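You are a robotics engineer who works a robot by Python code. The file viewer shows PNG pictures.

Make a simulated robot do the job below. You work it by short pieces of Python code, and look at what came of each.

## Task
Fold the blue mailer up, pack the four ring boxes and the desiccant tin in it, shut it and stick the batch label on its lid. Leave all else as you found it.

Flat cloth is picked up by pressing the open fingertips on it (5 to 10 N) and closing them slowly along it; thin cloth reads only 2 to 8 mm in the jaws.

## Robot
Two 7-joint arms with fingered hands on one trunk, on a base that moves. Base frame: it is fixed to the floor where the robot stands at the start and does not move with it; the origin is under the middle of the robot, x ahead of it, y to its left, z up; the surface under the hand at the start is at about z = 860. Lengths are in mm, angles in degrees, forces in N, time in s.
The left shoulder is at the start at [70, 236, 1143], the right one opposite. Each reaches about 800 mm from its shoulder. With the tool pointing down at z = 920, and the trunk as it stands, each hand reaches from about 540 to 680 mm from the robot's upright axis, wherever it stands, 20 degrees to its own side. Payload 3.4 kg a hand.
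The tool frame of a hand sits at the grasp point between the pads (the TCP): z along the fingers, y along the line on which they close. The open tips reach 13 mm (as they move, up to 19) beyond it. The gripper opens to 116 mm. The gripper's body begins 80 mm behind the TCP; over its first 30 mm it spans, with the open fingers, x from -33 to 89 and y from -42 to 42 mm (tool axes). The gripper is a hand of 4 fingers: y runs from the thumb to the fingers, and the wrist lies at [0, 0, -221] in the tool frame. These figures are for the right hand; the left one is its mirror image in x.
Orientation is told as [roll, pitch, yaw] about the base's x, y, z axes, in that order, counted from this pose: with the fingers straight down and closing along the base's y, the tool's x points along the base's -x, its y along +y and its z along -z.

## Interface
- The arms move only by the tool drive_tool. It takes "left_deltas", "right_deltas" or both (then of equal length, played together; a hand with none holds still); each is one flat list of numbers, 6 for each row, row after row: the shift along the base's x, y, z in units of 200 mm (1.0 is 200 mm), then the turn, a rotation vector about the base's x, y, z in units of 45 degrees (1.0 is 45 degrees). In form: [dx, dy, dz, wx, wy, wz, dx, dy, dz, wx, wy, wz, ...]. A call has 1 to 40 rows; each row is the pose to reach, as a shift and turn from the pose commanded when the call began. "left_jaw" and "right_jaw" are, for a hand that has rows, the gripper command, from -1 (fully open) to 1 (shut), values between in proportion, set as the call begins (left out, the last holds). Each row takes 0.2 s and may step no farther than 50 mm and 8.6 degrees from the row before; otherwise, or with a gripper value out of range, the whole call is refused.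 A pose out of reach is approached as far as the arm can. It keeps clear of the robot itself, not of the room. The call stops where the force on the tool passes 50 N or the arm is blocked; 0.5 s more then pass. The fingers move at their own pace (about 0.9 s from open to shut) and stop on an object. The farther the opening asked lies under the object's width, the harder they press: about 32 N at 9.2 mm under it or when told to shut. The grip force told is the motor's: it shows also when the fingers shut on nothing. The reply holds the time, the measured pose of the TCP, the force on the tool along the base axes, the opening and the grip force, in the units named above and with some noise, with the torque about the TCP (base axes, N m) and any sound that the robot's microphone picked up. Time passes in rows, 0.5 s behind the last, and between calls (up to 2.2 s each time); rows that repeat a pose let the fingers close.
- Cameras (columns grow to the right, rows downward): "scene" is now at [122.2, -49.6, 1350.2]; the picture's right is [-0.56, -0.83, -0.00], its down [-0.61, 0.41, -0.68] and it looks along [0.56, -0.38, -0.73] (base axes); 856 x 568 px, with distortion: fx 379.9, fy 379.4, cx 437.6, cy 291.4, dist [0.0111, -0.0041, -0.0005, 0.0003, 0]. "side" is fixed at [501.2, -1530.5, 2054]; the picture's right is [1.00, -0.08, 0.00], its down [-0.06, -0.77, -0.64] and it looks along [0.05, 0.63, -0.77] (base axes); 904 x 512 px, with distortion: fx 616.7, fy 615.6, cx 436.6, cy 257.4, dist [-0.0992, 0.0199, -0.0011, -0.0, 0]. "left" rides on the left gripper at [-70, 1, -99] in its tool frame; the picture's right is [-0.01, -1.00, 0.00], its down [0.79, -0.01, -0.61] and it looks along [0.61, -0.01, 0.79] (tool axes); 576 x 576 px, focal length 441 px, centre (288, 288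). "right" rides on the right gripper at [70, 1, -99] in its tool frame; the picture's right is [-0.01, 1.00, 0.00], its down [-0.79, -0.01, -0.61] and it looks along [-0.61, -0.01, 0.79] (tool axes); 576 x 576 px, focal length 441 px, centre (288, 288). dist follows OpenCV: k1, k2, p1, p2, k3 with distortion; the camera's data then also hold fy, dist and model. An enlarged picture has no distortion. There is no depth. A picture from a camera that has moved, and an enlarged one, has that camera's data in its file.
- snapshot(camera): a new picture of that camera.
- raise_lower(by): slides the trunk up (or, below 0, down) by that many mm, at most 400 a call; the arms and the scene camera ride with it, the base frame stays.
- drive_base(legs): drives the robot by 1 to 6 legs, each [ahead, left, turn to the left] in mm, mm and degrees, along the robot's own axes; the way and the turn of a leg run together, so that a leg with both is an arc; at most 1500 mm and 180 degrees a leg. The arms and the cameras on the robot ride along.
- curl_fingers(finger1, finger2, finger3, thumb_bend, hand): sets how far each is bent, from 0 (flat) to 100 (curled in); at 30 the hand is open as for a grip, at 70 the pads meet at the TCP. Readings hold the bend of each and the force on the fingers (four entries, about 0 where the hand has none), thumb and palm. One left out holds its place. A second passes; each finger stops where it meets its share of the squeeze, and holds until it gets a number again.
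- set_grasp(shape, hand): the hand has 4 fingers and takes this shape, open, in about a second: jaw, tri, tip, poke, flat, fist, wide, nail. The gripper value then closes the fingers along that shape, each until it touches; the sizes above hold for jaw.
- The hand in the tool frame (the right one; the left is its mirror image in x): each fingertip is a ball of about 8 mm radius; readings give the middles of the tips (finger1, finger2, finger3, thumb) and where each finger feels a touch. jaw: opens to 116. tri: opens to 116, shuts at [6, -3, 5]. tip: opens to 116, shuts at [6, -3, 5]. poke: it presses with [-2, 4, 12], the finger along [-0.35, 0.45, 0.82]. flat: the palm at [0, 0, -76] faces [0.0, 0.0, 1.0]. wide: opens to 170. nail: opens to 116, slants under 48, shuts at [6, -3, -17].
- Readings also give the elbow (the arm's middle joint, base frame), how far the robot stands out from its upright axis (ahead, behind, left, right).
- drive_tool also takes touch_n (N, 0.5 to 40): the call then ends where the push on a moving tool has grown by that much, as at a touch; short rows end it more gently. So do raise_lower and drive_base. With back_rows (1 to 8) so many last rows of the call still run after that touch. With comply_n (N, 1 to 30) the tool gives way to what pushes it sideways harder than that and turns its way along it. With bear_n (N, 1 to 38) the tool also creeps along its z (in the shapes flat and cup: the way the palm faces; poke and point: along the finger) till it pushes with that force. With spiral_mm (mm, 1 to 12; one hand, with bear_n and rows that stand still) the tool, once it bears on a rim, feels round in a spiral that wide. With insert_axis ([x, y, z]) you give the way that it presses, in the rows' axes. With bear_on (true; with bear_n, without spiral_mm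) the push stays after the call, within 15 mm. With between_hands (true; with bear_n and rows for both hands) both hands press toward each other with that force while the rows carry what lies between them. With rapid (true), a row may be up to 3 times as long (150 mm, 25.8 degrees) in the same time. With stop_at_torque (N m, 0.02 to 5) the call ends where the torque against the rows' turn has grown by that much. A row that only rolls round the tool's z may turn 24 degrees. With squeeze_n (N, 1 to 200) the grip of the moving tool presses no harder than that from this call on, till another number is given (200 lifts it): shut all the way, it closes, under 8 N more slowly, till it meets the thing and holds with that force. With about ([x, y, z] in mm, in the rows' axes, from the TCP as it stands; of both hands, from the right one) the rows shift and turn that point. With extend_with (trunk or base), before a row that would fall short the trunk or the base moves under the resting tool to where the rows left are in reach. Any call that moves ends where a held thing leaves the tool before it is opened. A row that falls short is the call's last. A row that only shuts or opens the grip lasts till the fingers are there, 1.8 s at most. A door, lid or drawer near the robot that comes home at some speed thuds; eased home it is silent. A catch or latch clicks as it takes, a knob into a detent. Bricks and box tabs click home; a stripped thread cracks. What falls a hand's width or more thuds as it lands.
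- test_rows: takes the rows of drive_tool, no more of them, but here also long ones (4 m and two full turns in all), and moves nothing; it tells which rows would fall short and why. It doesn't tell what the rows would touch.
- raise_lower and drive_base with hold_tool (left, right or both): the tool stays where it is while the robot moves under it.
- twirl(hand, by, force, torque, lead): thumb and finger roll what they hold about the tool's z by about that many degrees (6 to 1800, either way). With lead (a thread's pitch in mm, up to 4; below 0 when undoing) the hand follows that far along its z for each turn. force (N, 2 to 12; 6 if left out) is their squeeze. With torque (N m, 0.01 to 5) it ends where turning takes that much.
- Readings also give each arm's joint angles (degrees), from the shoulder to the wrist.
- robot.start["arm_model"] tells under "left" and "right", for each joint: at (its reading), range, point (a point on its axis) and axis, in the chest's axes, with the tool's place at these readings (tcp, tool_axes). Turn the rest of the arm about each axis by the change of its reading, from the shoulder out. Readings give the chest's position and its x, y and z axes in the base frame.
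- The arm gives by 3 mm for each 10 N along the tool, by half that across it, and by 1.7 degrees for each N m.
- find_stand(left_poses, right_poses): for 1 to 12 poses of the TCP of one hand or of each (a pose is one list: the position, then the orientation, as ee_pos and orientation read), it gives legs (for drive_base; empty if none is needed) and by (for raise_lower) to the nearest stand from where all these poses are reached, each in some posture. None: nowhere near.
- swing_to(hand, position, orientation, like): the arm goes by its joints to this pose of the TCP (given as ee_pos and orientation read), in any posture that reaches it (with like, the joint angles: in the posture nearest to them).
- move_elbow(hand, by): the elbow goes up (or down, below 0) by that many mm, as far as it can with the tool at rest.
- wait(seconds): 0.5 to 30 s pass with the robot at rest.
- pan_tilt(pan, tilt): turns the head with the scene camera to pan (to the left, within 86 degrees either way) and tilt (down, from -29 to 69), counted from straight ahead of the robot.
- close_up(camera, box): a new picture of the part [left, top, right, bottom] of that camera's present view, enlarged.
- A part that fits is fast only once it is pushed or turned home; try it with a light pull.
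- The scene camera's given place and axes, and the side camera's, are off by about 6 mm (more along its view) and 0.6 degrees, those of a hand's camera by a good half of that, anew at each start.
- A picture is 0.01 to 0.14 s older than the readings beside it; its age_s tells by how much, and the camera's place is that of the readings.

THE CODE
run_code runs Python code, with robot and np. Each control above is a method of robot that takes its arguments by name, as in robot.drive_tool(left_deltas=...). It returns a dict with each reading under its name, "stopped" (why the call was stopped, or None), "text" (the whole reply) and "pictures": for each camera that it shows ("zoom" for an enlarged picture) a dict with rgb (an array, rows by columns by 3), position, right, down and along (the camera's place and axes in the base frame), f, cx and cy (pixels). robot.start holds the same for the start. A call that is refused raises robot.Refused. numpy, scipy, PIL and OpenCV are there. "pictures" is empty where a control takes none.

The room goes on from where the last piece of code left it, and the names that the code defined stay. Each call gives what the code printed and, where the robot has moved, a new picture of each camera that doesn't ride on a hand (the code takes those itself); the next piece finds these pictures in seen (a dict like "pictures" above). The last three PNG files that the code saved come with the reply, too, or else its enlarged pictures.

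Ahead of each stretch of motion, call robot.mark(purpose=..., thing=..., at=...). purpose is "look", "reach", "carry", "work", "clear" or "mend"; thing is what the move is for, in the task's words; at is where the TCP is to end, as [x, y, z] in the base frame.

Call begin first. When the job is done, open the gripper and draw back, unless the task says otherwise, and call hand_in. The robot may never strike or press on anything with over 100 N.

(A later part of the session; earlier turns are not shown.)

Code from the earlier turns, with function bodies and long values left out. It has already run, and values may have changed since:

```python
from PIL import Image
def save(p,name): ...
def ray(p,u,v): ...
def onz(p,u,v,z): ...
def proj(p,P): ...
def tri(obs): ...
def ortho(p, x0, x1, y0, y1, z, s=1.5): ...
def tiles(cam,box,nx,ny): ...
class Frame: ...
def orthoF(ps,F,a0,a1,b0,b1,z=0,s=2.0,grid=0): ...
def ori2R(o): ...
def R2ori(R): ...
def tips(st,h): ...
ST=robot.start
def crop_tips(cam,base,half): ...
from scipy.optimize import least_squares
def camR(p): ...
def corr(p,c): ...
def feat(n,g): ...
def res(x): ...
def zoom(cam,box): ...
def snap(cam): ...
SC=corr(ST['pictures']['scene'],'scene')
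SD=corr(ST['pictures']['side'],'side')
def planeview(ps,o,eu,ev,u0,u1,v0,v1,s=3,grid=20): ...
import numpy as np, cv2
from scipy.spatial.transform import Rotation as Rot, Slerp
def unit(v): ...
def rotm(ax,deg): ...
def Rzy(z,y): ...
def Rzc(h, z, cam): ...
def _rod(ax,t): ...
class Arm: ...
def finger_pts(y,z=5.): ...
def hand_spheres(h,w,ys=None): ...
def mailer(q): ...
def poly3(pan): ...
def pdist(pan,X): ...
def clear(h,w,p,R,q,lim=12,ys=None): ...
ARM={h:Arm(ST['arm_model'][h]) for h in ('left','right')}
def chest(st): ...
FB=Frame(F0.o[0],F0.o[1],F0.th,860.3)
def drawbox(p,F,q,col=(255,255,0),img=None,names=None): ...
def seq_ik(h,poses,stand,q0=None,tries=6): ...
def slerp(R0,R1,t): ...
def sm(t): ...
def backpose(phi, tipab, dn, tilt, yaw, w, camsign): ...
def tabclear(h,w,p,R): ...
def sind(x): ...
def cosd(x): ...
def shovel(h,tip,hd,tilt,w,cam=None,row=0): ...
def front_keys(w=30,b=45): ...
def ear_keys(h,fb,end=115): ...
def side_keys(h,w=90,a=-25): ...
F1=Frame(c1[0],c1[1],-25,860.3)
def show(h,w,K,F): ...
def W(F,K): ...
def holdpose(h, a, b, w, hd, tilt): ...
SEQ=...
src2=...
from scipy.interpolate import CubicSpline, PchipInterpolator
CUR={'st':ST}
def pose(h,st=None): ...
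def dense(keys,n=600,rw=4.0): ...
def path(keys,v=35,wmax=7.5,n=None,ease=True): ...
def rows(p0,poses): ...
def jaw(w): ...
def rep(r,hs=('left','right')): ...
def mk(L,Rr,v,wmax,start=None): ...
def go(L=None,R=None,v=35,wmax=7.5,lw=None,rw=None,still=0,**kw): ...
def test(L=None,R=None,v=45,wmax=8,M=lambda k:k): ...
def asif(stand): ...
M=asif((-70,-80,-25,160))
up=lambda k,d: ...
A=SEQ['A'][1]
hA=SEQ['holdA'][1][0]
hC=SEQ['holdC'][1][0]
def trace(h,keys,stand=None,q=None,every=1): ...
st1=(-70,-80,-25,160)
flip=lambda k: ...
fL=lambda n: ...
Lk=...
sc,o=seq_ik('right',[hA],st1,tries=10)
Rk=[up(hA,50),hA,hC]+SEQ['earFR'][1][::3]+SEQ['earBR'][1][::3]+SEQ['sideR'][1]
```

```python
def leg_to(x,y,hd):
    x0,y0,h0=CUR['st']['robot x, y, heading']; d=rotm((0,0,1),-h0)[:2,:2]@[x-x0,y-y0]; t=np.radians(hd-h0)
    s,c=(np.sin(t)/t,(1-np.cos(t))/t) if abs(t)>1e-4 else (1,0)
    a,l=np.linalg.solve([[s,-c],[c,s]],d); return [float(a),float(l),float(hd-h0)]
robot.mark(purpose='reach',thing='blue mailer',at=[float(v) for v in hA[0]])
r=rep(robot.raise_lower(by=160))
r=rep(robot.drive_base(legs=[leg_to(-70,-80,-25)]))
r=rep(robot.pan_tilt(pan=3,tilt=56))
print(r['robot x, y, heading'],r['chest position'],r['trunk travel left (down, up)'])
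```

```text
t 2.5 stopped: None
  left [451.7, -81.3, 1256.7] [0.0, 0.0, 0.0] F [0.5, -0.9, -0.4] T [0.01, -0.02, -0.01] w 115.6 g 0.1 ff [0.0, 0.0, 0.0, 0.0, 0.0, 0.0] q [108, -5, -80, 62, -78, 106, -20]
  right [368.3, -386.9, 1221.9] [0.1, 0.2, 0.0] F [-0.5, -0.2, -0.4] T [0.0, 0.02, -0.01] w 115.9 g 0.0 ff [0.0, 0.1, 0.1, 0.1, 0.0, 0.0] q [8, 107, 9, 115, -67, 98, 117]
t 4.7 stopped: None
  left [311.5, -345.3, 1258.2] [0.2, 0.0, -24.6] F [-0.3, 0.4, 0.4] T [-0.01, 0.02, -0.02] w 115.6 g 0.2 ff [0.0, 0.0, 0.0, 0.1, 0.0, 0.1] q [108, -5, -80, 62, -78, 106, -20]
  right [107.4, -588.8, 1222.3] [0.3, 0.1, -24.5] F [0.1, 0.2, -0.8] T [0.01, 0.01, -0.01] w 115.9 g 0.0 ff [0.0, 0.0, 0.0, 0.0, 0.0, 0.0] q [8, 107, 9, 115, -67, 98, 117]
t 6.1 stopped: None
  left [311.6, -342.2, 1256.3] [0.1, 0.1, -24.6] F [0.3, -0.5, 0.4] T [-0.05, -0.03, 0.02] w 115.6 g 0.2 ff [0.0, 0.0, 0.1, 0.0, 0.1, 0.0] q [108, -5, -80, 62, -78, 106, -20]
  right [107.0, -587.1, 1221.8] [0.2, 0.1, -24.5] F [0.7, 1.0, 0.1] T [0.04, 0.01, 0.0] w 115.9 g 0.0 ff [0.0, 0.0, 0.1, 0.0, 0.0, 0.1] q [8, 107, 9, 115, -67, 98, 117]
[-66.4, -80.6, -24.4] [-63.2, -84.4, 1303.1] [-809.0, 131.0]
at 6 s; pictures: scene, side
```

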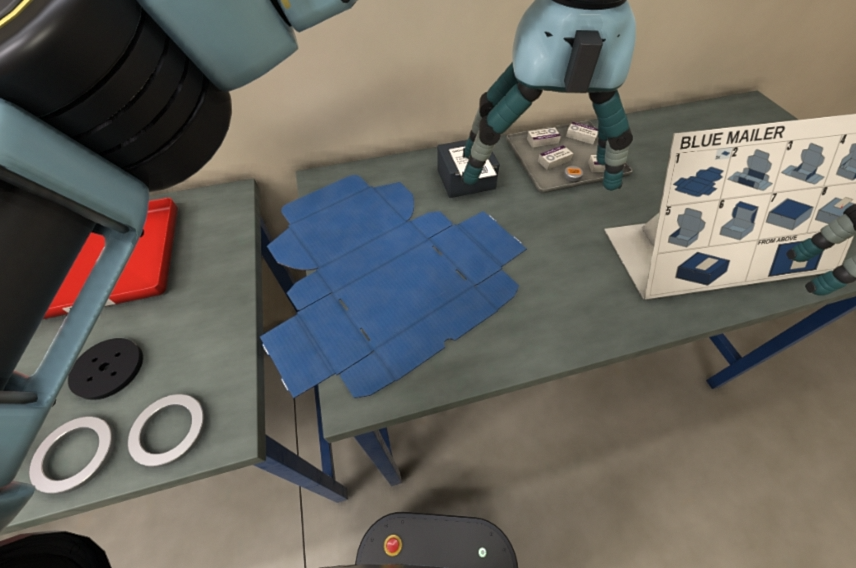

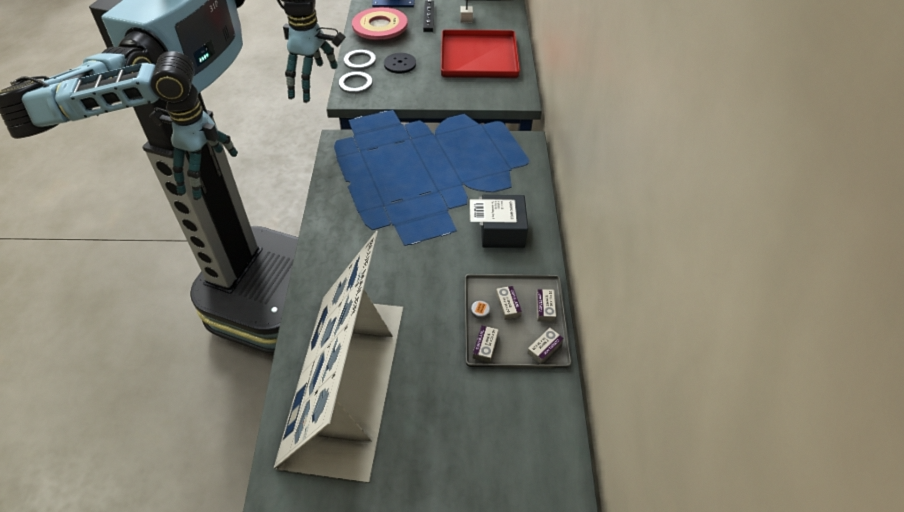

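```python
p=zoom('scene',[240,160,560,410]); Image.fromarray(drawbox(p,FB,{})).save('a.png')
p=zoom('scene',[720,130,856,225]); save(p,'b.png')
CARD=zoom('scene',[640,110,856,310]); save(CARD,'c.png')
def mkA(yaws,lag,ra):
    ks=[(0,(182,178),-10,32,25),(0,(184,172),8,32,25),(0,(194,150),14,32,25),(8,(194,148),11,45,22),(20,(192,140),10,65,15),(35,(ra,110),10,85,8),(60,(ra,103),10,90,yaws[0]),(90,(ra,103),10,90,yaws[1]),(115,(ra,103),10,90,yaws[2])]
    out=[]
    for k in ks:
        p,R=backpose(*k,30,1); l=lag*sm((k[0]-50)/65); out.append((p,rotm((0,1,0),l)@R))
    return W(FB,out)
for yaws,lag in (((5,3,0),0),((8,8,8),0),((5,3,0),15)):
    A=mkA(yaws,lag,188); print(yaws,lag)
    e=A[-1]
    test(L=[up(A[0],120)]+A+[(e[0]+FB.R@[10,90,10],e[1]),(FB.w([0,230,190]),slerp(e[1],A[0][1],.6)),(F1.w([-150,200,150]),fL('front')[0][1])]+fL('front')[::2])
```

```text
(5, 3, 0) 0
left hand would fall short: row 12, 13, 14, 15, 16 (row 12: joint 4 at its end (1 is at the shoulder); short by 3.0 mm and 2.0 degrees; another posture of the arm reaches the last pose; with extend_with the robot looks for a place from which the rows are in reach)
left fingertips at the last pose, as now bent (base frame): [[265.0, -161.0, 890.0], [243.0, -192.0, 890.0], [313.0, -241.0, 991.0], [334.0, -210.0, 991.0]]
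(8, 8, 8) 0
left hand would fall short: row 13, 14, 15, 16 (row 13: joint 4 at its end (1 is at the shoulder); short by 160.0 mm and 64.0 degrees; another posture of the arm reaches the last pose; with extend_with the robot looks for a place from which the rows are in reach)
left fingertips at the last pose, as now bent (base frame): [[265.0, -161.0, 890.0], [243.0, -192.0, 890.0], [313.0, -241.0, 991.0], [334.0, -210.0, 991.0]]
(5, 3, 0) 15
left hand would fall short: row 13, 14, 15, 16 (row 13: joint 4 at its end (1 is at the shoulder); short by 159.0 mm and 57.0 degrees; another posture of the arm reaches the last pose; with extend_with the robot looks for a place from which the rows are in reach)
left fingertips at the last pose, as now bent (base frame): [[265.0, -161.0, 890.0], [243.0, -192.0, 890.0], [313.0, -241.0, 991.0], [334.0, -210.0, 991.0]]
at 6 s; pictures: scene, side, a.png, b.png, c.png
```

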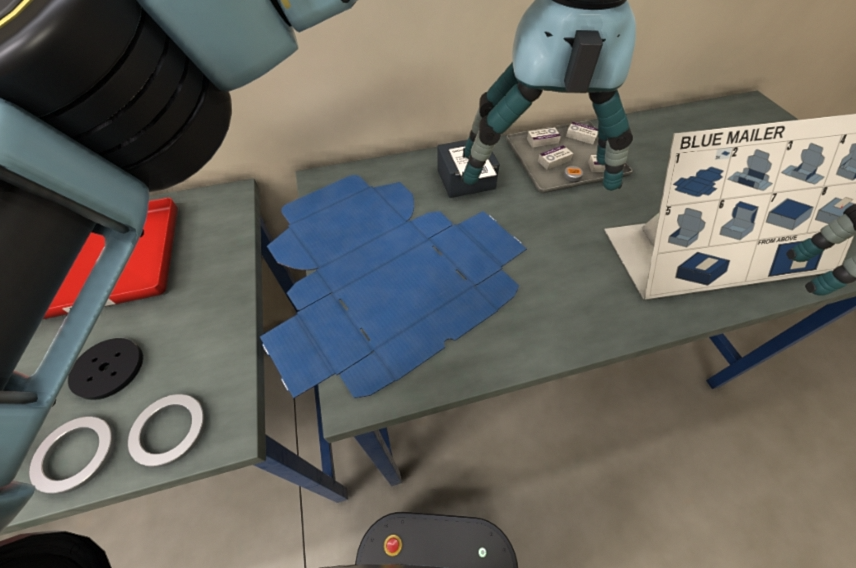

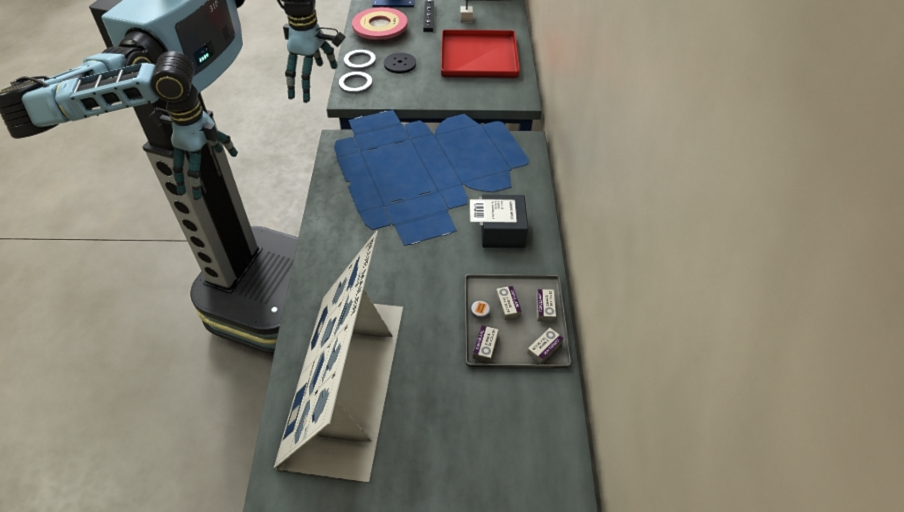

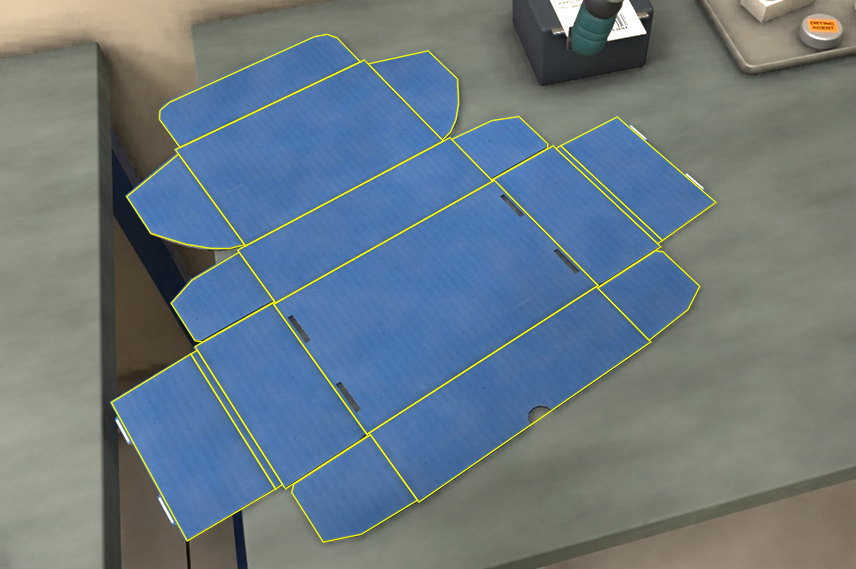

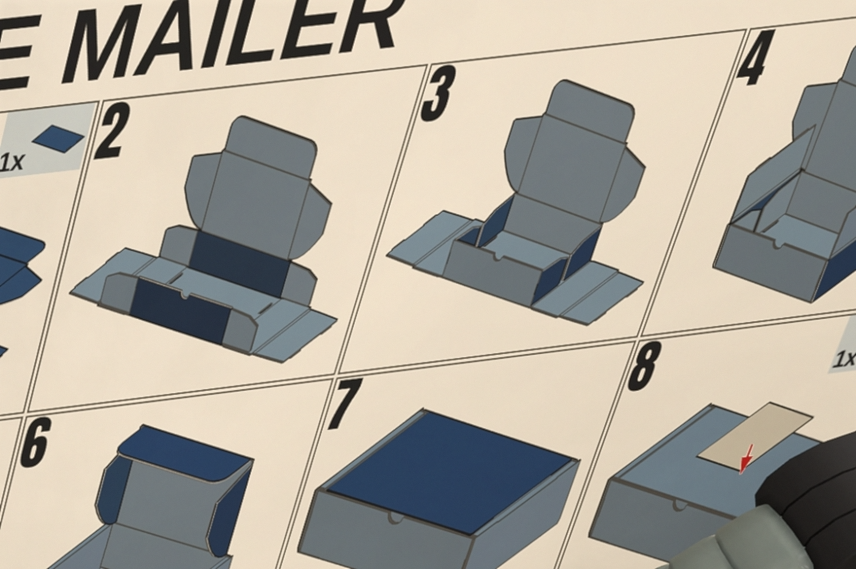

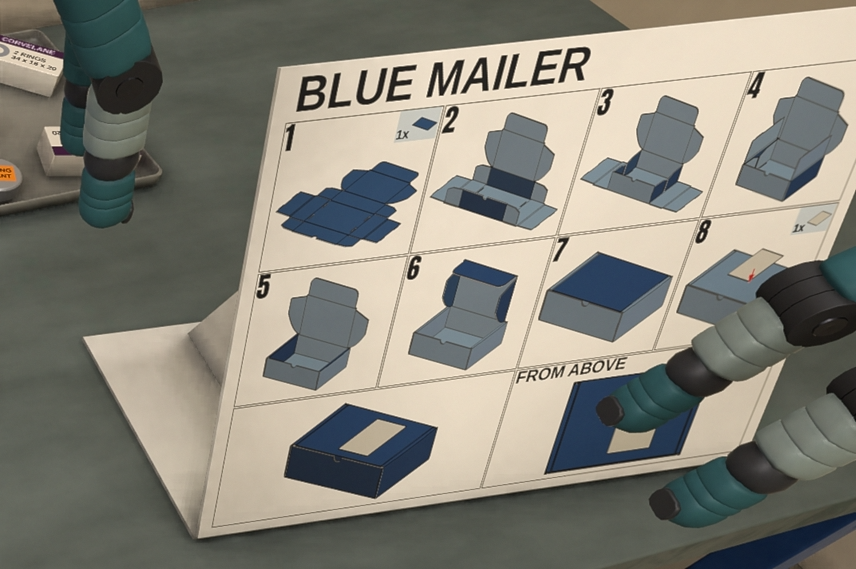

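```python
A=mkA((8,8,8),8,188)
hA=W(FB,[holdpose('right',-10,-45,116,0,30)])[0]
preA=(A[0][0]+[0,0,25],A[0][1])
p0=pose('left')
mid=((p0[0]+preA[0])/2+[0,20,40],slerp(p0[1],preA[1],.6))
robot.mark(purpose='reach',thing='blue mailer: lid and back wall',at=[float(v) for v in preA[0]])
r=go(L=[mid,preA],v=[45,45,25],lw=30)
tgt=up(hA,35)
for like in ([55,10,-70,50,-120,50,100],[30,40,-30,50,-90,50,80]):
    q=trace('right',[tgt],q=np.array(like,float)); 
print(hA[0],R2ori(hA[1]))
```

```text
rows 17
t 10.4 stopped: None
  left [622.6, -18.4, 913.9] [-31.6, -0.2, 41.3] F [0.2, 0.5, -1.0] T [-0.01, -0.02, -0.01] w 29.5 g 0.1 ff [0.0, 0.0, 0.1, 0.0, 0.1, 0.0] q [67, 59, -94, 77, -93, 33, -7]
  right [109.4, -586.4, 1222.6] [0.2, 0.1, -24.5] F [0.5, -0.1, -0.3] T [-0.01, -0.02, -0.03] w 115.9 g 0.1 ff [0.0, 0.1, 0.0, 0.0, 0.0, 0.1] q [8, 107, 9, 114, -67, 99, 116]
  > left joints allow a turn about the tool's z of: [160.0, -180.0]
0 [  69    7  -93   61 -117   46  111] err 0 marg 30 elbow [ 133.5 -432.2 1199.6]
0 [  64    7  -85   61 -123   50  108] err 0 marg 30 elbow [ 126.7 -428.8 1182.1]
[ 501.3 -270.8  886. ] [ -0.  -30.   16.2]
at 10 s; pictures: scene, side
```

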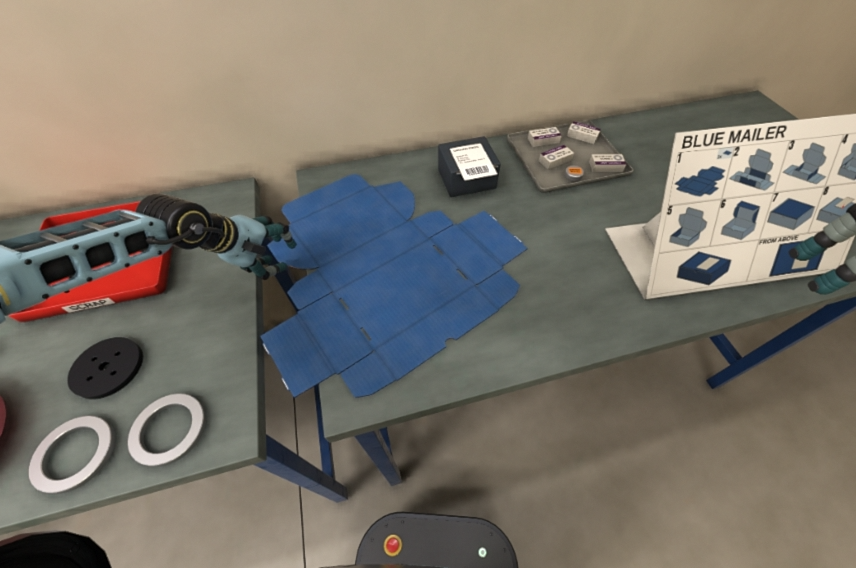

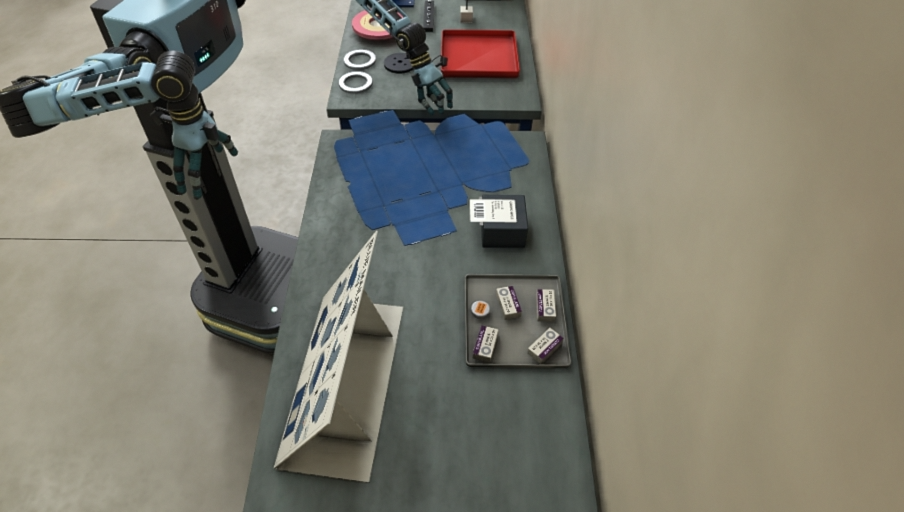

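```python
c,Rc=chest(CUR['st']); q0=np.array(CUR['st']['right_joint angles']); tgt=up(hA,60)
q1=trace('right',[tgt],q=np.array([60,10,-75,60,-120,50,105.]))
for t in np.linspace(0,1,9):
    p,R,P,_=ARM['right'].fk(q0+(q1-q0)*t); print(Rc@p+c,'wrist',Rc@P[5]+c,'elbow',Rc@P[3]+c)
print('card top', tri([(SC,672,95),(SD,377,232)]))
print(CUR['st']['left_fingertips'],CUR['st']['left_bend'])
def drawhand(p,h,img,w=None,ys=None):
    st=CUR['st']; P,R=pose(h); S,N=hand_spheres(h,st[h+'_width'] if w is None else w,ys); X=S[:,:3]@R.T+P; uv=proj(p,X)
    for (u,v),x,s,n in zip(uv,X,S,N):
        if n[0]=='f' or n in('cam','block','wrist'): cv2.circle(img,(int(u),int(v)),int(s[3]*p['f']/((x-p['position'])@p['along'])),(255,60,60),1)
    return img
p=zoom('side',[380,40,500,130]); img=drawbox(p,FB,{}); Image.fromarray(np.vstack([p['rgb'],drawhand(p,'left',img)])).save('a.png')
p=snap('left'); Image.fromarray(drawbox(p,FB,{})).save('b.png')
```

```text
0 [  71    8  -93   64 -116   49  113] err 0 marg 31 elbow [ 134.1 -441.1 1211.7]
[ 107.7 -582.4 1224. ] wrist [ 107.9 -582.3 1445.4] elbow [-191.2 -565.6 1388.7]
[ 136.3 -611.7 1172.8] wrist [ 101.6 -640.5 1389.6] elbow [-190.9 -579.5 1328.9]
[ 178.4 -617.1 1111.4] wrist [ 119.6 -668.1 1318.7] elbow [-170.3 -586.  1272. ]
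[ 234.  -594.3 1049.9] wrist [ 162.3 -661.5 1248.3] elbow [-131.6 -584.3 1224.2]
[ 297.  -545.2  998.2] wrist [ 221.2 -622.1 1191.5] elbow [ -79.8 -573.6 1190.3]
[ 358.9 -477.8  961.6] wrist [ 283.4 -555.9 1154.5] elbow [ -20.9 -553.5 1173. ]
[ 413.6 -403.3  941.2] wrist [ 336.7 -473.  1136.8] elbow [  38.3 -524.2 1172.5]
[ 460.  -332.4  936. ] wrist [ 374.1 -384.8 1133.2] elbow [  91.6 -486.3 1186.7]
[ 501.3 -270.8  946. ] wrist [ 395.  -301.7 1137.8] elbow [ 134.1 -441.1 1211.7]
card top (array([ 441.6, -692.9, 1125. ]), array([0.4, 0.4]))
[[-19.2, 23.0, 5.0], [19.1, 23.6, 5.5], [18.9, -23.3, 5.3], [-18.7, -22.2, 4.8]] [60.0, 60.0, 60.0, 59.0]
at 10 s; pictures: a.png, b.png
```

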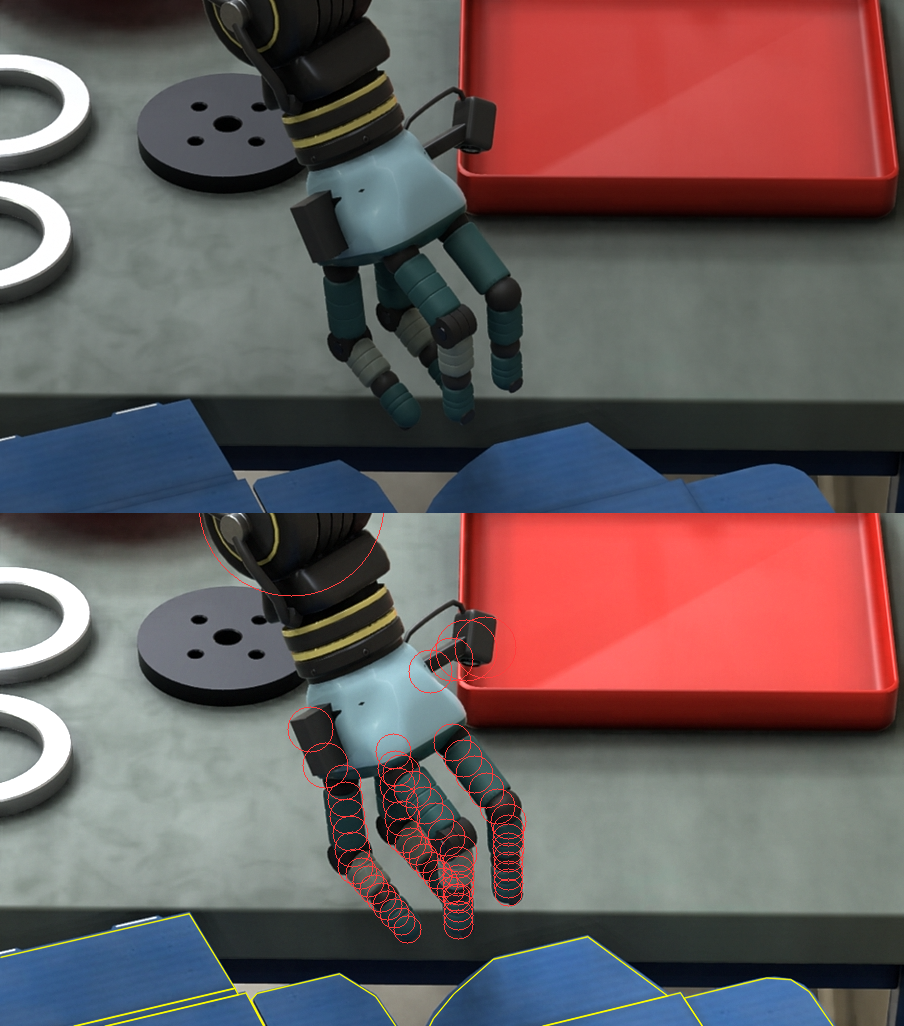

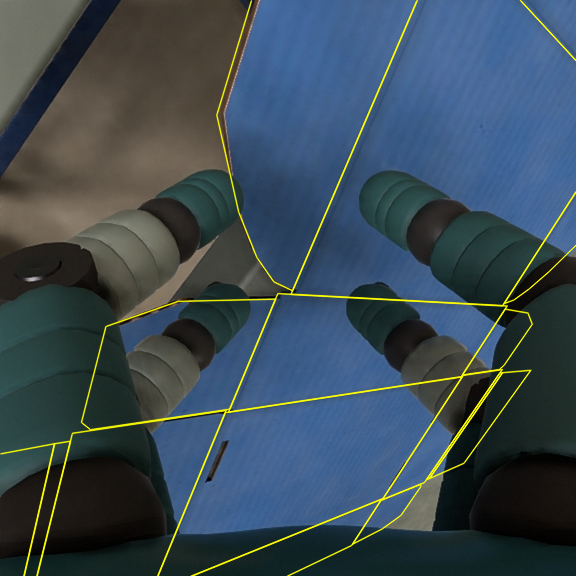

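```python
tgt=up(hA,45)
robot.mark(purpose='reach',thing='blue mailer: hold its base down',at=[float(v) for v in hA[0]])
r=rep(robot.swing_to(hand='right',position=[float(v) for v in tgt[0]],orientation=[float(v) for v in R2ori(tgt[1])],like=[float(v) for v in q1]))
r=go(R=[up(hA,-8)],v=8,touch_n=8)
print(FB.l(tips(r,'right')))
```

```text
t 14.0 stopped: None
  left [623.3, -17.1, 915.1] [-31.7, -0.2, 41.3] F [-0.3, 1.2, 0.9] T [0.03, 0.01, 0.01] w 29.5 g 0.1 ff [0.0, 0.1, 0.0, 0.0, 0.1, 0.0] q [68, 59, -94, 77, -93, 33, -6]
  right [500.8, -271.0, 929.1] [0.0, -30.0, 16.3] F [-0.9, -0.4, -0.1] T [-0.01, 0.0, -0.03] w 115.9 g 0.0 ff [0.0, 0.0, 0.0, 0.1, 0.0, 0.0] q [69, 8, -92, 63, -118, 48, 112]
rows 8
t 17.2 stopped: stopped in row 8 (right hand): the force on the tool changed by as much as was asked; the commanded pose now lies on the row's line, as far along as the tool got
  left [623.1, -17.1, 915.0] [-31.7, -0.2, 41.3] F [0.1, 0.7, -0.3] T [0.01, 0.0, 0.01] w 29.5 g 0.1 ff [0.0, 0.0, 0.0, 0.0, 0.0, 0.1] q [68, 59, -94, 77, -93, 33, -6]
  right [501.5, -270.7, 883.2] [0.2, -29.9, 16.3] F [0.0, 0.3, 1.8] T [0.02, 0.08, -0.02] w 115.9 g 0.1 ff [1.7, 0.0, 0.0, 0.1, 1.7, 0.1] q [64, 4, -92, 54, -119, 43, 108]
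  > right_touch: [[23.3, 69.6, 10.3], -, -, [22.0, -69.2, 9.8]]
  > right joints allow a turn about the tool's z of: [70.0, -280.0]
  > stopped in row 8 (right hand): the force on the tool changed by as much as was asked; the commanded pose now lies on the row's line, as far along as the tool got
[[ -10.3   21.2   10.3]
 [  22.2   21.1   28.5]
 [  23.2 -111.3   27.4]
 [  -9.4 -110.2    9.7]]
at 17 s; pictures: scene, side
```

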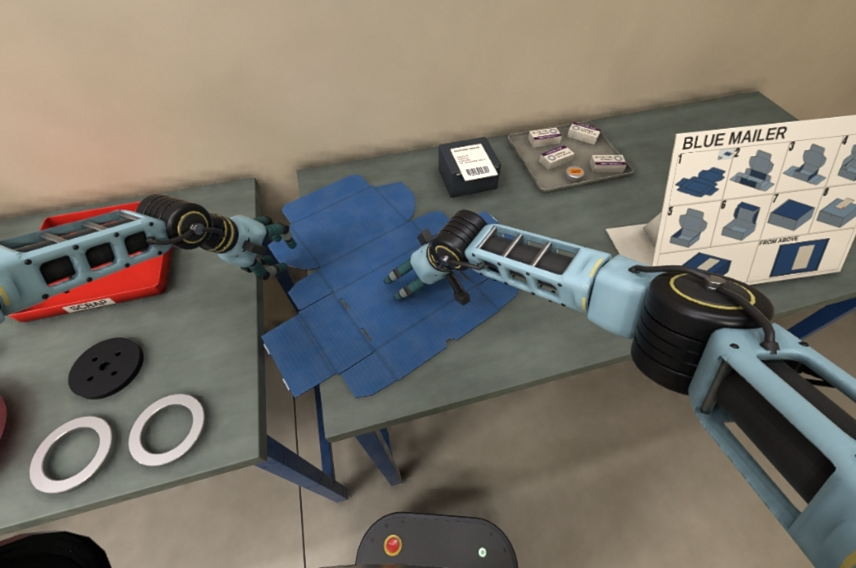

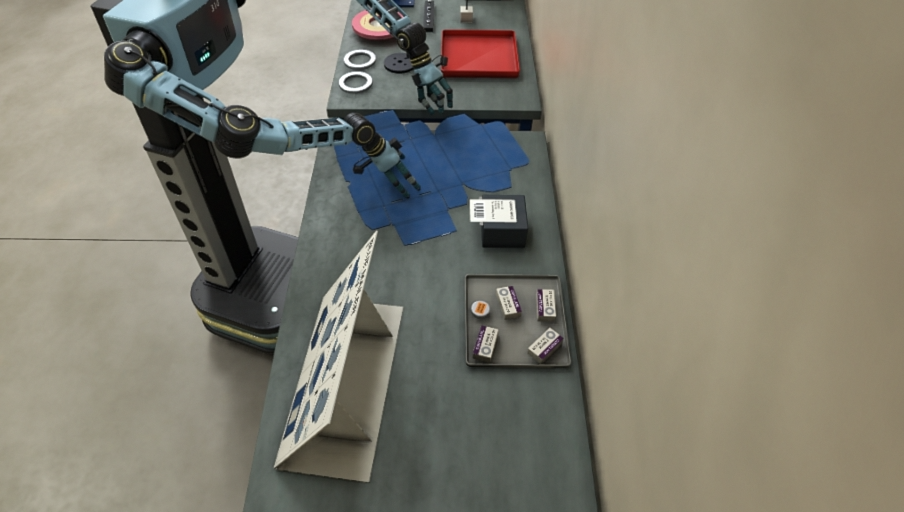

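```python
def go(L=None,R=None,v=35,wmax=7.5,lw=None,rw=None,still=0,dL=None,dR=None,hs=('left','right'),**kw):
    PP,S=mk(L,R,v,wmax); n=len(list(PP.values())[0])+still
    assert n<=40,n
    a={h+'_deltas':rows(S[h],P+[P[-1]]*still) for h,P in PP.items()}
    for h,d in (('left',dL),('right',dR)):
        if d is not None: a[h+'_deltas']=[float(x) for i in range(n) for x in np.r_[np.array(d)*min(1,(i+1)/3)/200,0,0,0]]
    if lw is not None: a['left_jaw']=jaw(lw)
    if rw is not None: a['right_jaw']=jaw(rw)
    print('rows',n); return rep(robot.drive_tool(**a,**kw),hs)
def mark(purpose,thing,k): robot.mark(purpose=purpose,thing=thing,at=[float(v) for v in (k[0] if isinstance(k,tuple) else k)])
mark('work','blue mailer: fold the back wall up',A[4])
r=go(L=A[:5],v=[14,14,10,10,10,12],dR=[0,0,-2.5])
def look(F,q,sbox=[240,140,560,410],dbox=[310,40,560,255],hands=()):
    ims=[]
    for cam,b in (('scene',sbox),('side',dbox)):
        p=zoom(cam,b); LOOK[cam]=p; img=drawbox(p,F,q)
        for h in hands: drawhand(p,h,img)
        Image.fromarray(img).save('a.png' if cam=='scene' else 'b.png')
LOOK={}
look(FB,{'back':20})
```

```text
rows 14
t 20.7 stopped: None
  left [621.1, -46.9, 913.7] [-70.6, -19.4, 32.1] F [1.5, 2.4, -3.7] T [0.01, -0.01, 0.0] w 30.8 g 0.0 ff [1.8, 1.5, 0.0, 0.0, 0.1, 0.1] q [50, 58, -94, 72, -119, -24, -6]
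  right [501.1, -270.4, 883.5] [0.1, -29.9, 16.3] F [-0.7, -0.6, 8.6] T [-0.09, 0.13, -0.05] w 115.6 g 0.0 ff [4.0, 0.0, 0.0, 0.0, 5.1, 0.0] q [64, 4, -92, 54, -119, 43, 108]
  > left_touch: [[-17.9, 16.5, 3.0], [19.1, 17.7, 2.2], -, -]
  > right_touch: [[23.4, 71.9, 9.9], -, -, [22.7, -71.7, 10.1]]
  > left joints allow a turn about the tool's z of: [190.0, -180.0]
  > right joints allow a turn about the tool's z of: [70.0, -280.0]
at 21 s; pictures: scene, side, a.png, b.png
```

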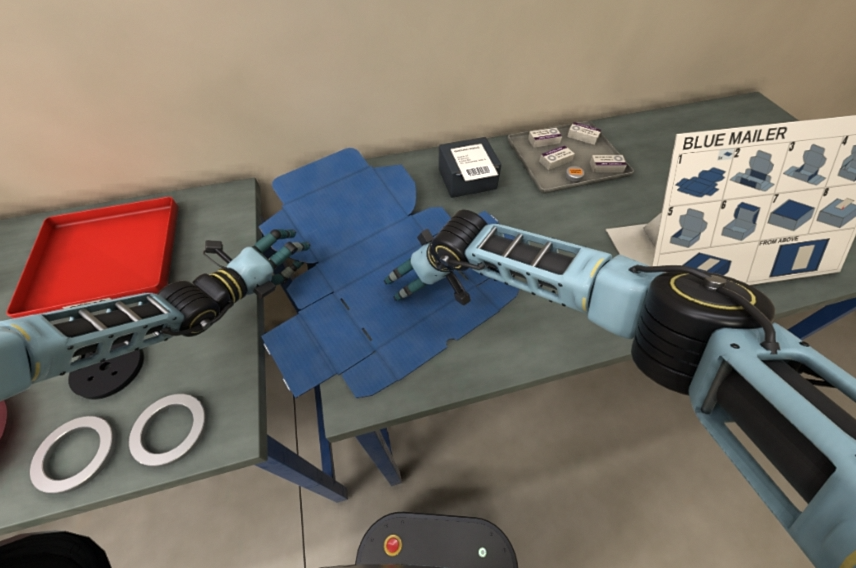

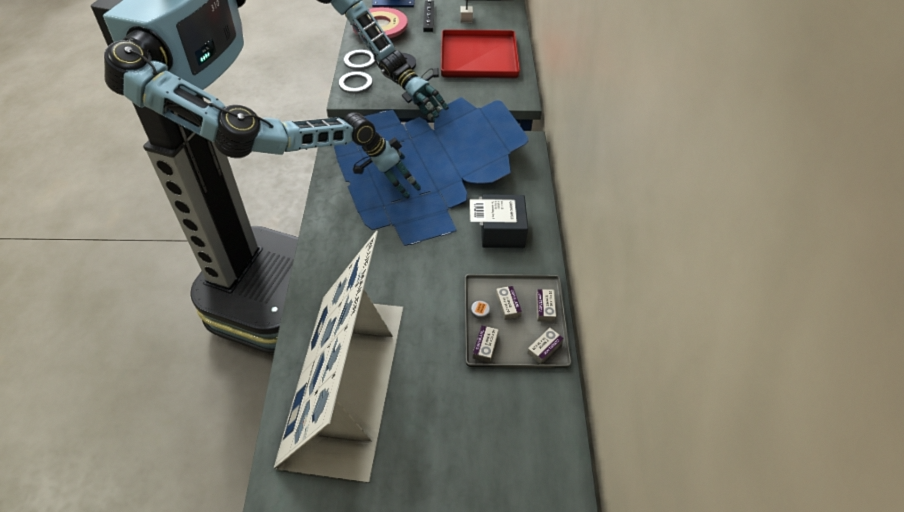

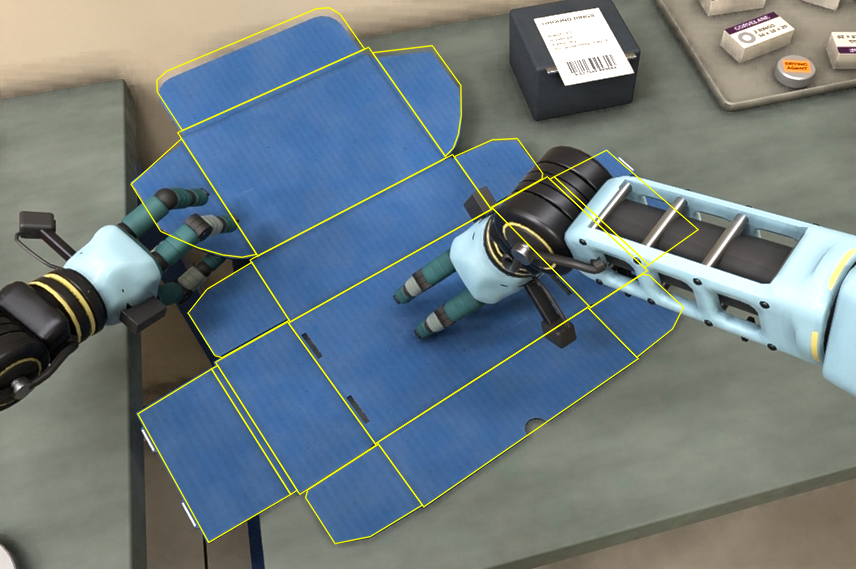

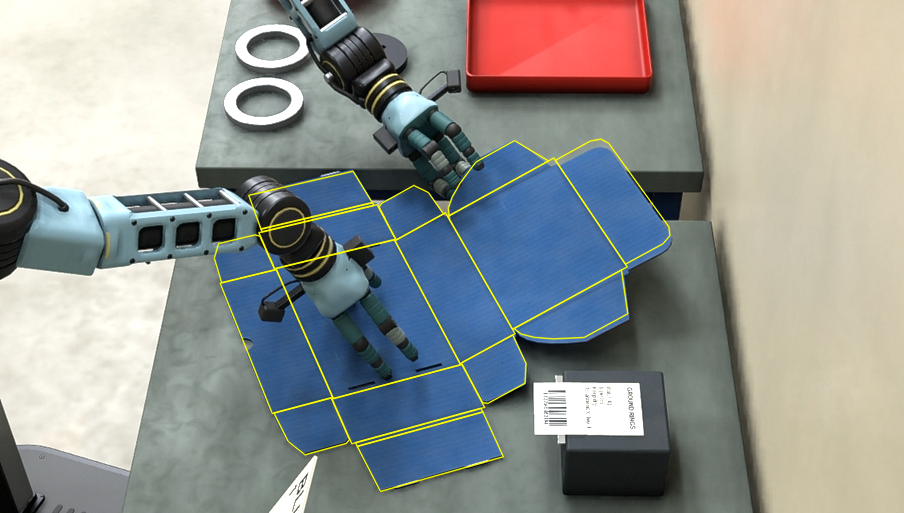

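```python
def fit(obs,F,q,free,freeF=False):
    def un(x):
        qq=dict(q); qq.update(zip(free,x)); FF=Frame(x[-3],x[-2],x[-1],F.o[2]) if freeF else F; return FF,qq
    def res(x):
        FF,qq=un(x); m=mailer(qq); r=[]
        for p,n,ab,uv in obs:
            R,t,_=m[n]; o,d=ray(p,*uv); r+=list(np.cross(FF.w(R@[ab[0],ab[1],ab[2] if len(ab)>2 else 0]+t)-o,d))
        return np.r_[r,(x-x0)*.01]
    x0=np.array([q.get(k,0.) for k in free]+([F.o[0],F.o[1],F.th] if freeF else []),float)
    s=least_squares(res,x0,loss='soft_l1'); FF,qq=un(s.x)
    print({k:round(v,1) for k,v in qq.items()},FF.o,round(FF.th,1),'err',np.linalg.norm(s.fun[:3*len(obs)].reshape(-1,3),axis=1)); return FF,qq
def bright(p,g=1.5): return np.clip(p['rgb'].astype(float)*g,0,255).astype(np.uint8)
pa=zoom('scene',[250,140,460,280]); Image.fromarray(bright(pa)).save('a.png')
pb=zoom('side',[400,85,560,200]); Image.fromarray(bright(pb)).save('b.png')
pc=snap('left'); Image.fromarray(bright(pc)).save('c.png')
```

```text
at 21 s; pictures: a.png, b.png, c.png
```

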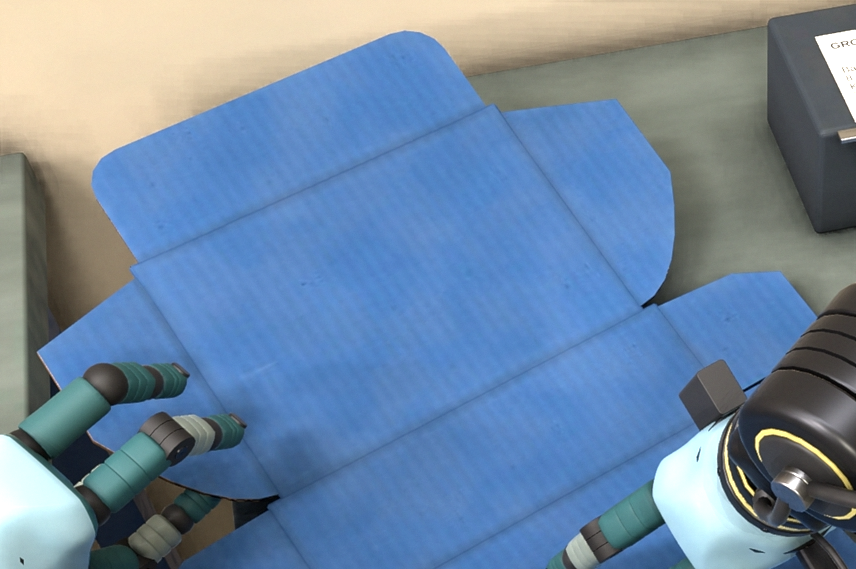

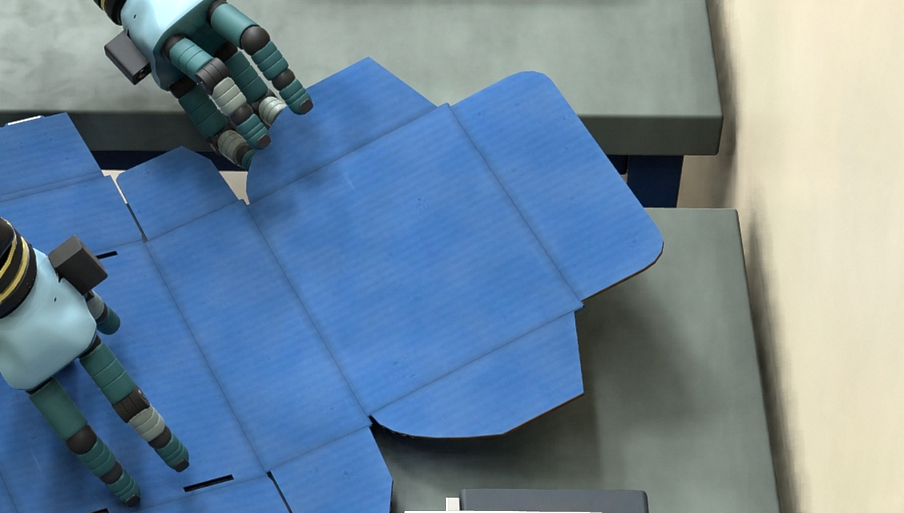

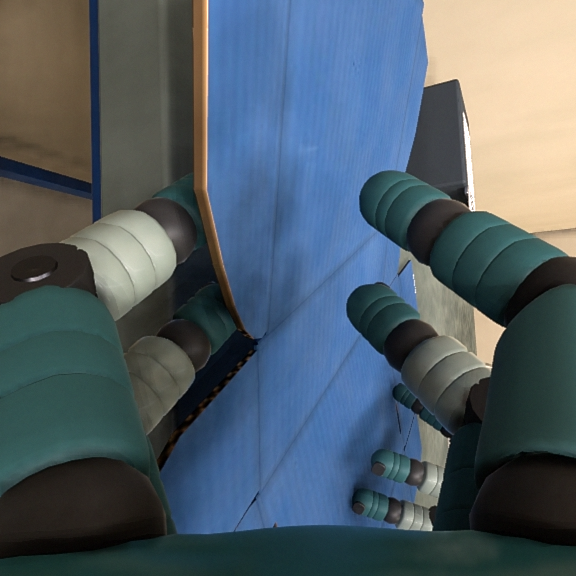

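```python
obs=[(pa,'back',(151,118,1.5),(268,508)),(pa,'back',(151,-118,1.5),(657,304)),(pa,'lid',(302.6,110,1.5),(131,267)),(pa,'lid',(302.6,-110,1.5),(493,105)),
(pa,'wingL',(273.4,173.4,1.5),(38,352)),(pa,'wingR',(273.4,-173.4,1.5),(617,99)),
(pb,'back',(151,118,1.5),(241,200)),(pb,'back',(151,-118,1.5),(371,427)),(pb,'lid',(302.6,110,1.5),(446,103)),(pb,'lid',(302.6,-110,1.5),(582,303)),(pb,'wingL',(273.4,173.4,1.5),(368,57)),(pb,'wingR',(273.4,-173.4,1.5),(583,392)),
(pb,'base',(78,-119,1.5),(269,472)),(pb,'base',(78,119,1.5),(146,240)),(pa,'tuck',(364,99,1.5),(98,163)),(pb,'tuck',(364,-99,1.5),(663,248))]
_=fit(obs,FB,{'back':20},['back','lid','wingL','wingR','tuck'],True)
```

```text
{'back': np.float64(13.0), 'lid': np.float64(5.6), 'wingL': np.float64(11.3), 'wingR': np.float64(0.5), 'tuck': np.float64(1.7)} [ 485.4 -228.2  860.3] 16.1 err [0.8 0.9 0.1 1.4 0.3 0.2 1.2 0.8 0.5 1.8 0.4 0.  1.9 1.7 3.8 0.8]
at 21 s; pictures: none, as the robot has not moved
```

```python
def bp(phi,ra=186,b=102,yaw=8,lag=None,dn=10):
    p,R=backpose(phi,(ra,b),dn,90,yaw,30,1); l=8*sm((phi-50)/65) if lag is None else lag
    return FB.w(p),FB.R@rotm((0,1,0),l)@R
k1=W(FB,[backpose(27,(188,118),10,78,10,30,1)])[0]
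K=[k1,bp(38),bp(50),bp(62)]
mark('work','blue mailer: fold the back wall up',bp(105))
r=go(L=K,v=12,dR=[0,0,-3.5])
look(FB,{'back':58,'lid':5})
```

```text
rows 10
t 23.3 stopped: None
  left [569.0, -93.1, 963.1] [-104.4, -60.3, 32.7] F [2.8, 1.4, -1.8] T [0.05, -0.06, 0.02] w 30.4 g 0.0 ff [0.0, 3.1, 0.0, 0.0, 0.0, 0.1] q [46, 48, -93, 56, -135, -61, -35]
  right [501.4, -270.9, 883.1] [-0.2, -29.8, 16.3] F [-1.2, -1.9, 15.7] T [-0.11, 0.28, -0.03] w 115.8 g 0.1 ff [8.0, 0.1, 0.0, 0.0, 7.8, 0.0] q [64, 3, -92, 53, -118, 43, 108]
  > left_touch: [-, [19.1, 16.6, 3.6], -, -]
  > right_touch: [[22.8, 73.3, 9.9], -, -, [22.5, -71.4, 9.5]]
  > left joints allow a turn about the tool's z of: [140.0, -210.0]
  > right joints allow a turn about the tool's z of: [70.0, -280.0]
at 23 s; pictures: scene, side, a.png, b.png
```

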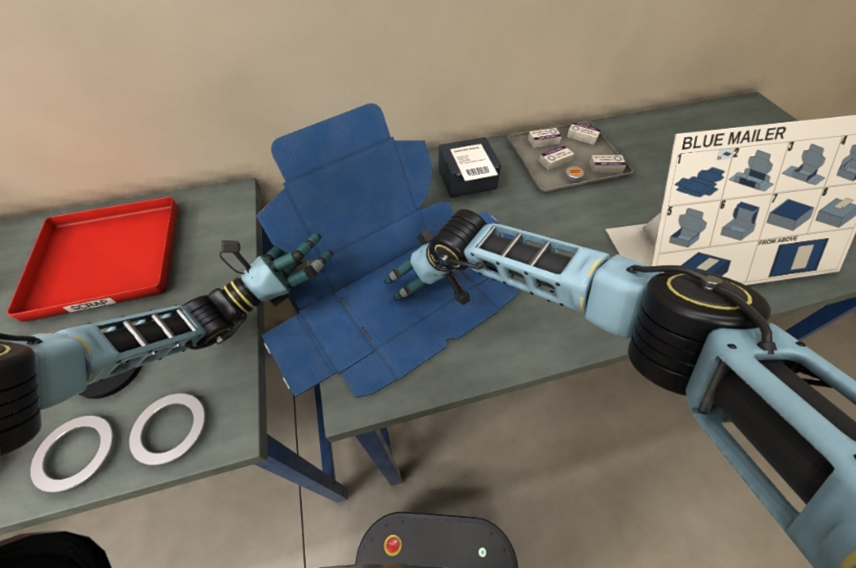

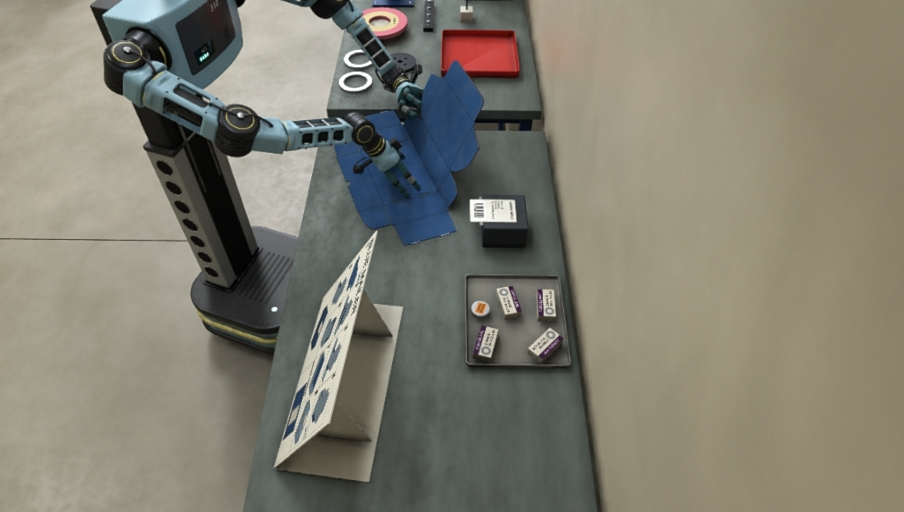

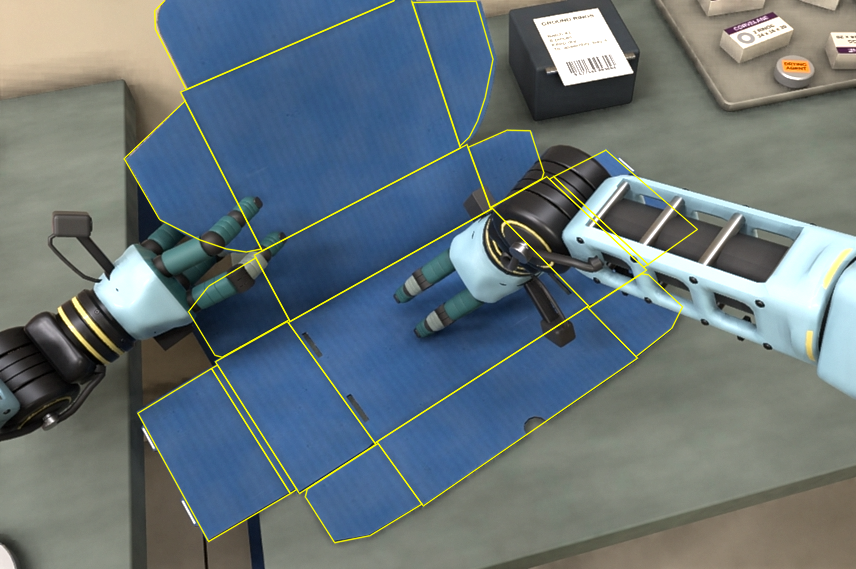

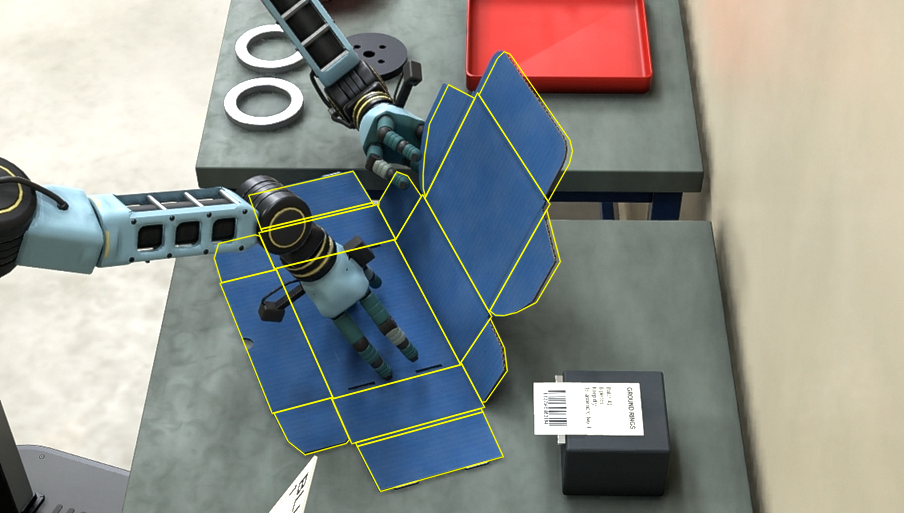

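```python
K=[bp(75,lag=0),bp(90,lag=0),bp(100,lag=0),bp(109,lag=0)]
test(L=K)
r=go(L=K,v=13)
look(FB,{'back':105,'lid':5},sbox=[220,60,560,410],dbox=[310,10,560,255])
import shutil; shutil.copy('b.png','c.png')
r=go(L=[bp(98,lag=0),bp(86,lag=0)],v=12)
look(FB,{'back':90,'lid':0},sbox=[220,60,560,410],dbox=[310,10,560,255])
```

```text
every row is in reach
left fingertips at the last pose, as now bent (base frame): [[499.0, -115.0, 986.0], [512.0, -116.0, 950.0], [470.0, -129.0, 935.0], [457.0, -127.0, 971.0]]
rows 9
t 25.7 stopped: None
  left [483.7, -116.8, 960.7] [111.6, -69.7, 173.3] F [1.4, -0.6, 0.2] T [0.02, 0.0, 0.01] w 30.0 g 0.0 ff [0.0, 1.9, 0.1, 0.0, 0.0, 0.0] q [38, 54, -87, 74, -141, -57, -90]
  right [501.4, -270.8, 883.2] [-0.3, -29.8, 16.3] F [-1.0, -0.5, 14.8] T [-0.05, 0.29, 0.0] w 115.8 g 0.1 ff [7.7, 0.1, 0.0, 0.0, 7.7, 0.0] q [64, 3, -92, 53, -118, 43, 108]
  > left_touch: [-, [18.9, 15.7, 4.1], -, -]
  > right_touch: [[23.2, 72.6, 10.6], -, -, [23.1, -72.4, 9.9]]
  > left joints allow a turn about the tool's z of: [90.0, -270.0]
rows 6
t 27.7 stopped: None
  left [524.1, -105.3, 969.4] [-154.8, -80.7, 81.1] F [0.8, 0.7, 0.0] T [0.0, -0.02, 0.0] w 30.0 g 0.2 ff [0.1, 1.3, 0.0, 0.0, 0.1, 0.1] q [42, 52, -89, 67, -138, -60, -64]
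  right [500.4, -271.5, 882.9] [-0.1, -29.8, 16.2] F [-1.5, -2.7, 14.7] T [0.03, 0.27, 0.01] w 115.8 g 0.1 ff [8.2, 0.1, 0.0, 0.0, 7.9, 0.0] q [64, 3, -92, 52, -118, 43, 108]
  > left_touch: [-, [18.8, 16.5, 3.4], -, -]
  > right_touch: [[23.1, 72.7, 10.1], -, -, [23.0, -71.8, 9.7]]
  > left joints allow a turn about the tool's z of: [120.0, -240.0]
at 28 s; pictures: scene, side, c.png, a.png, b.png
```

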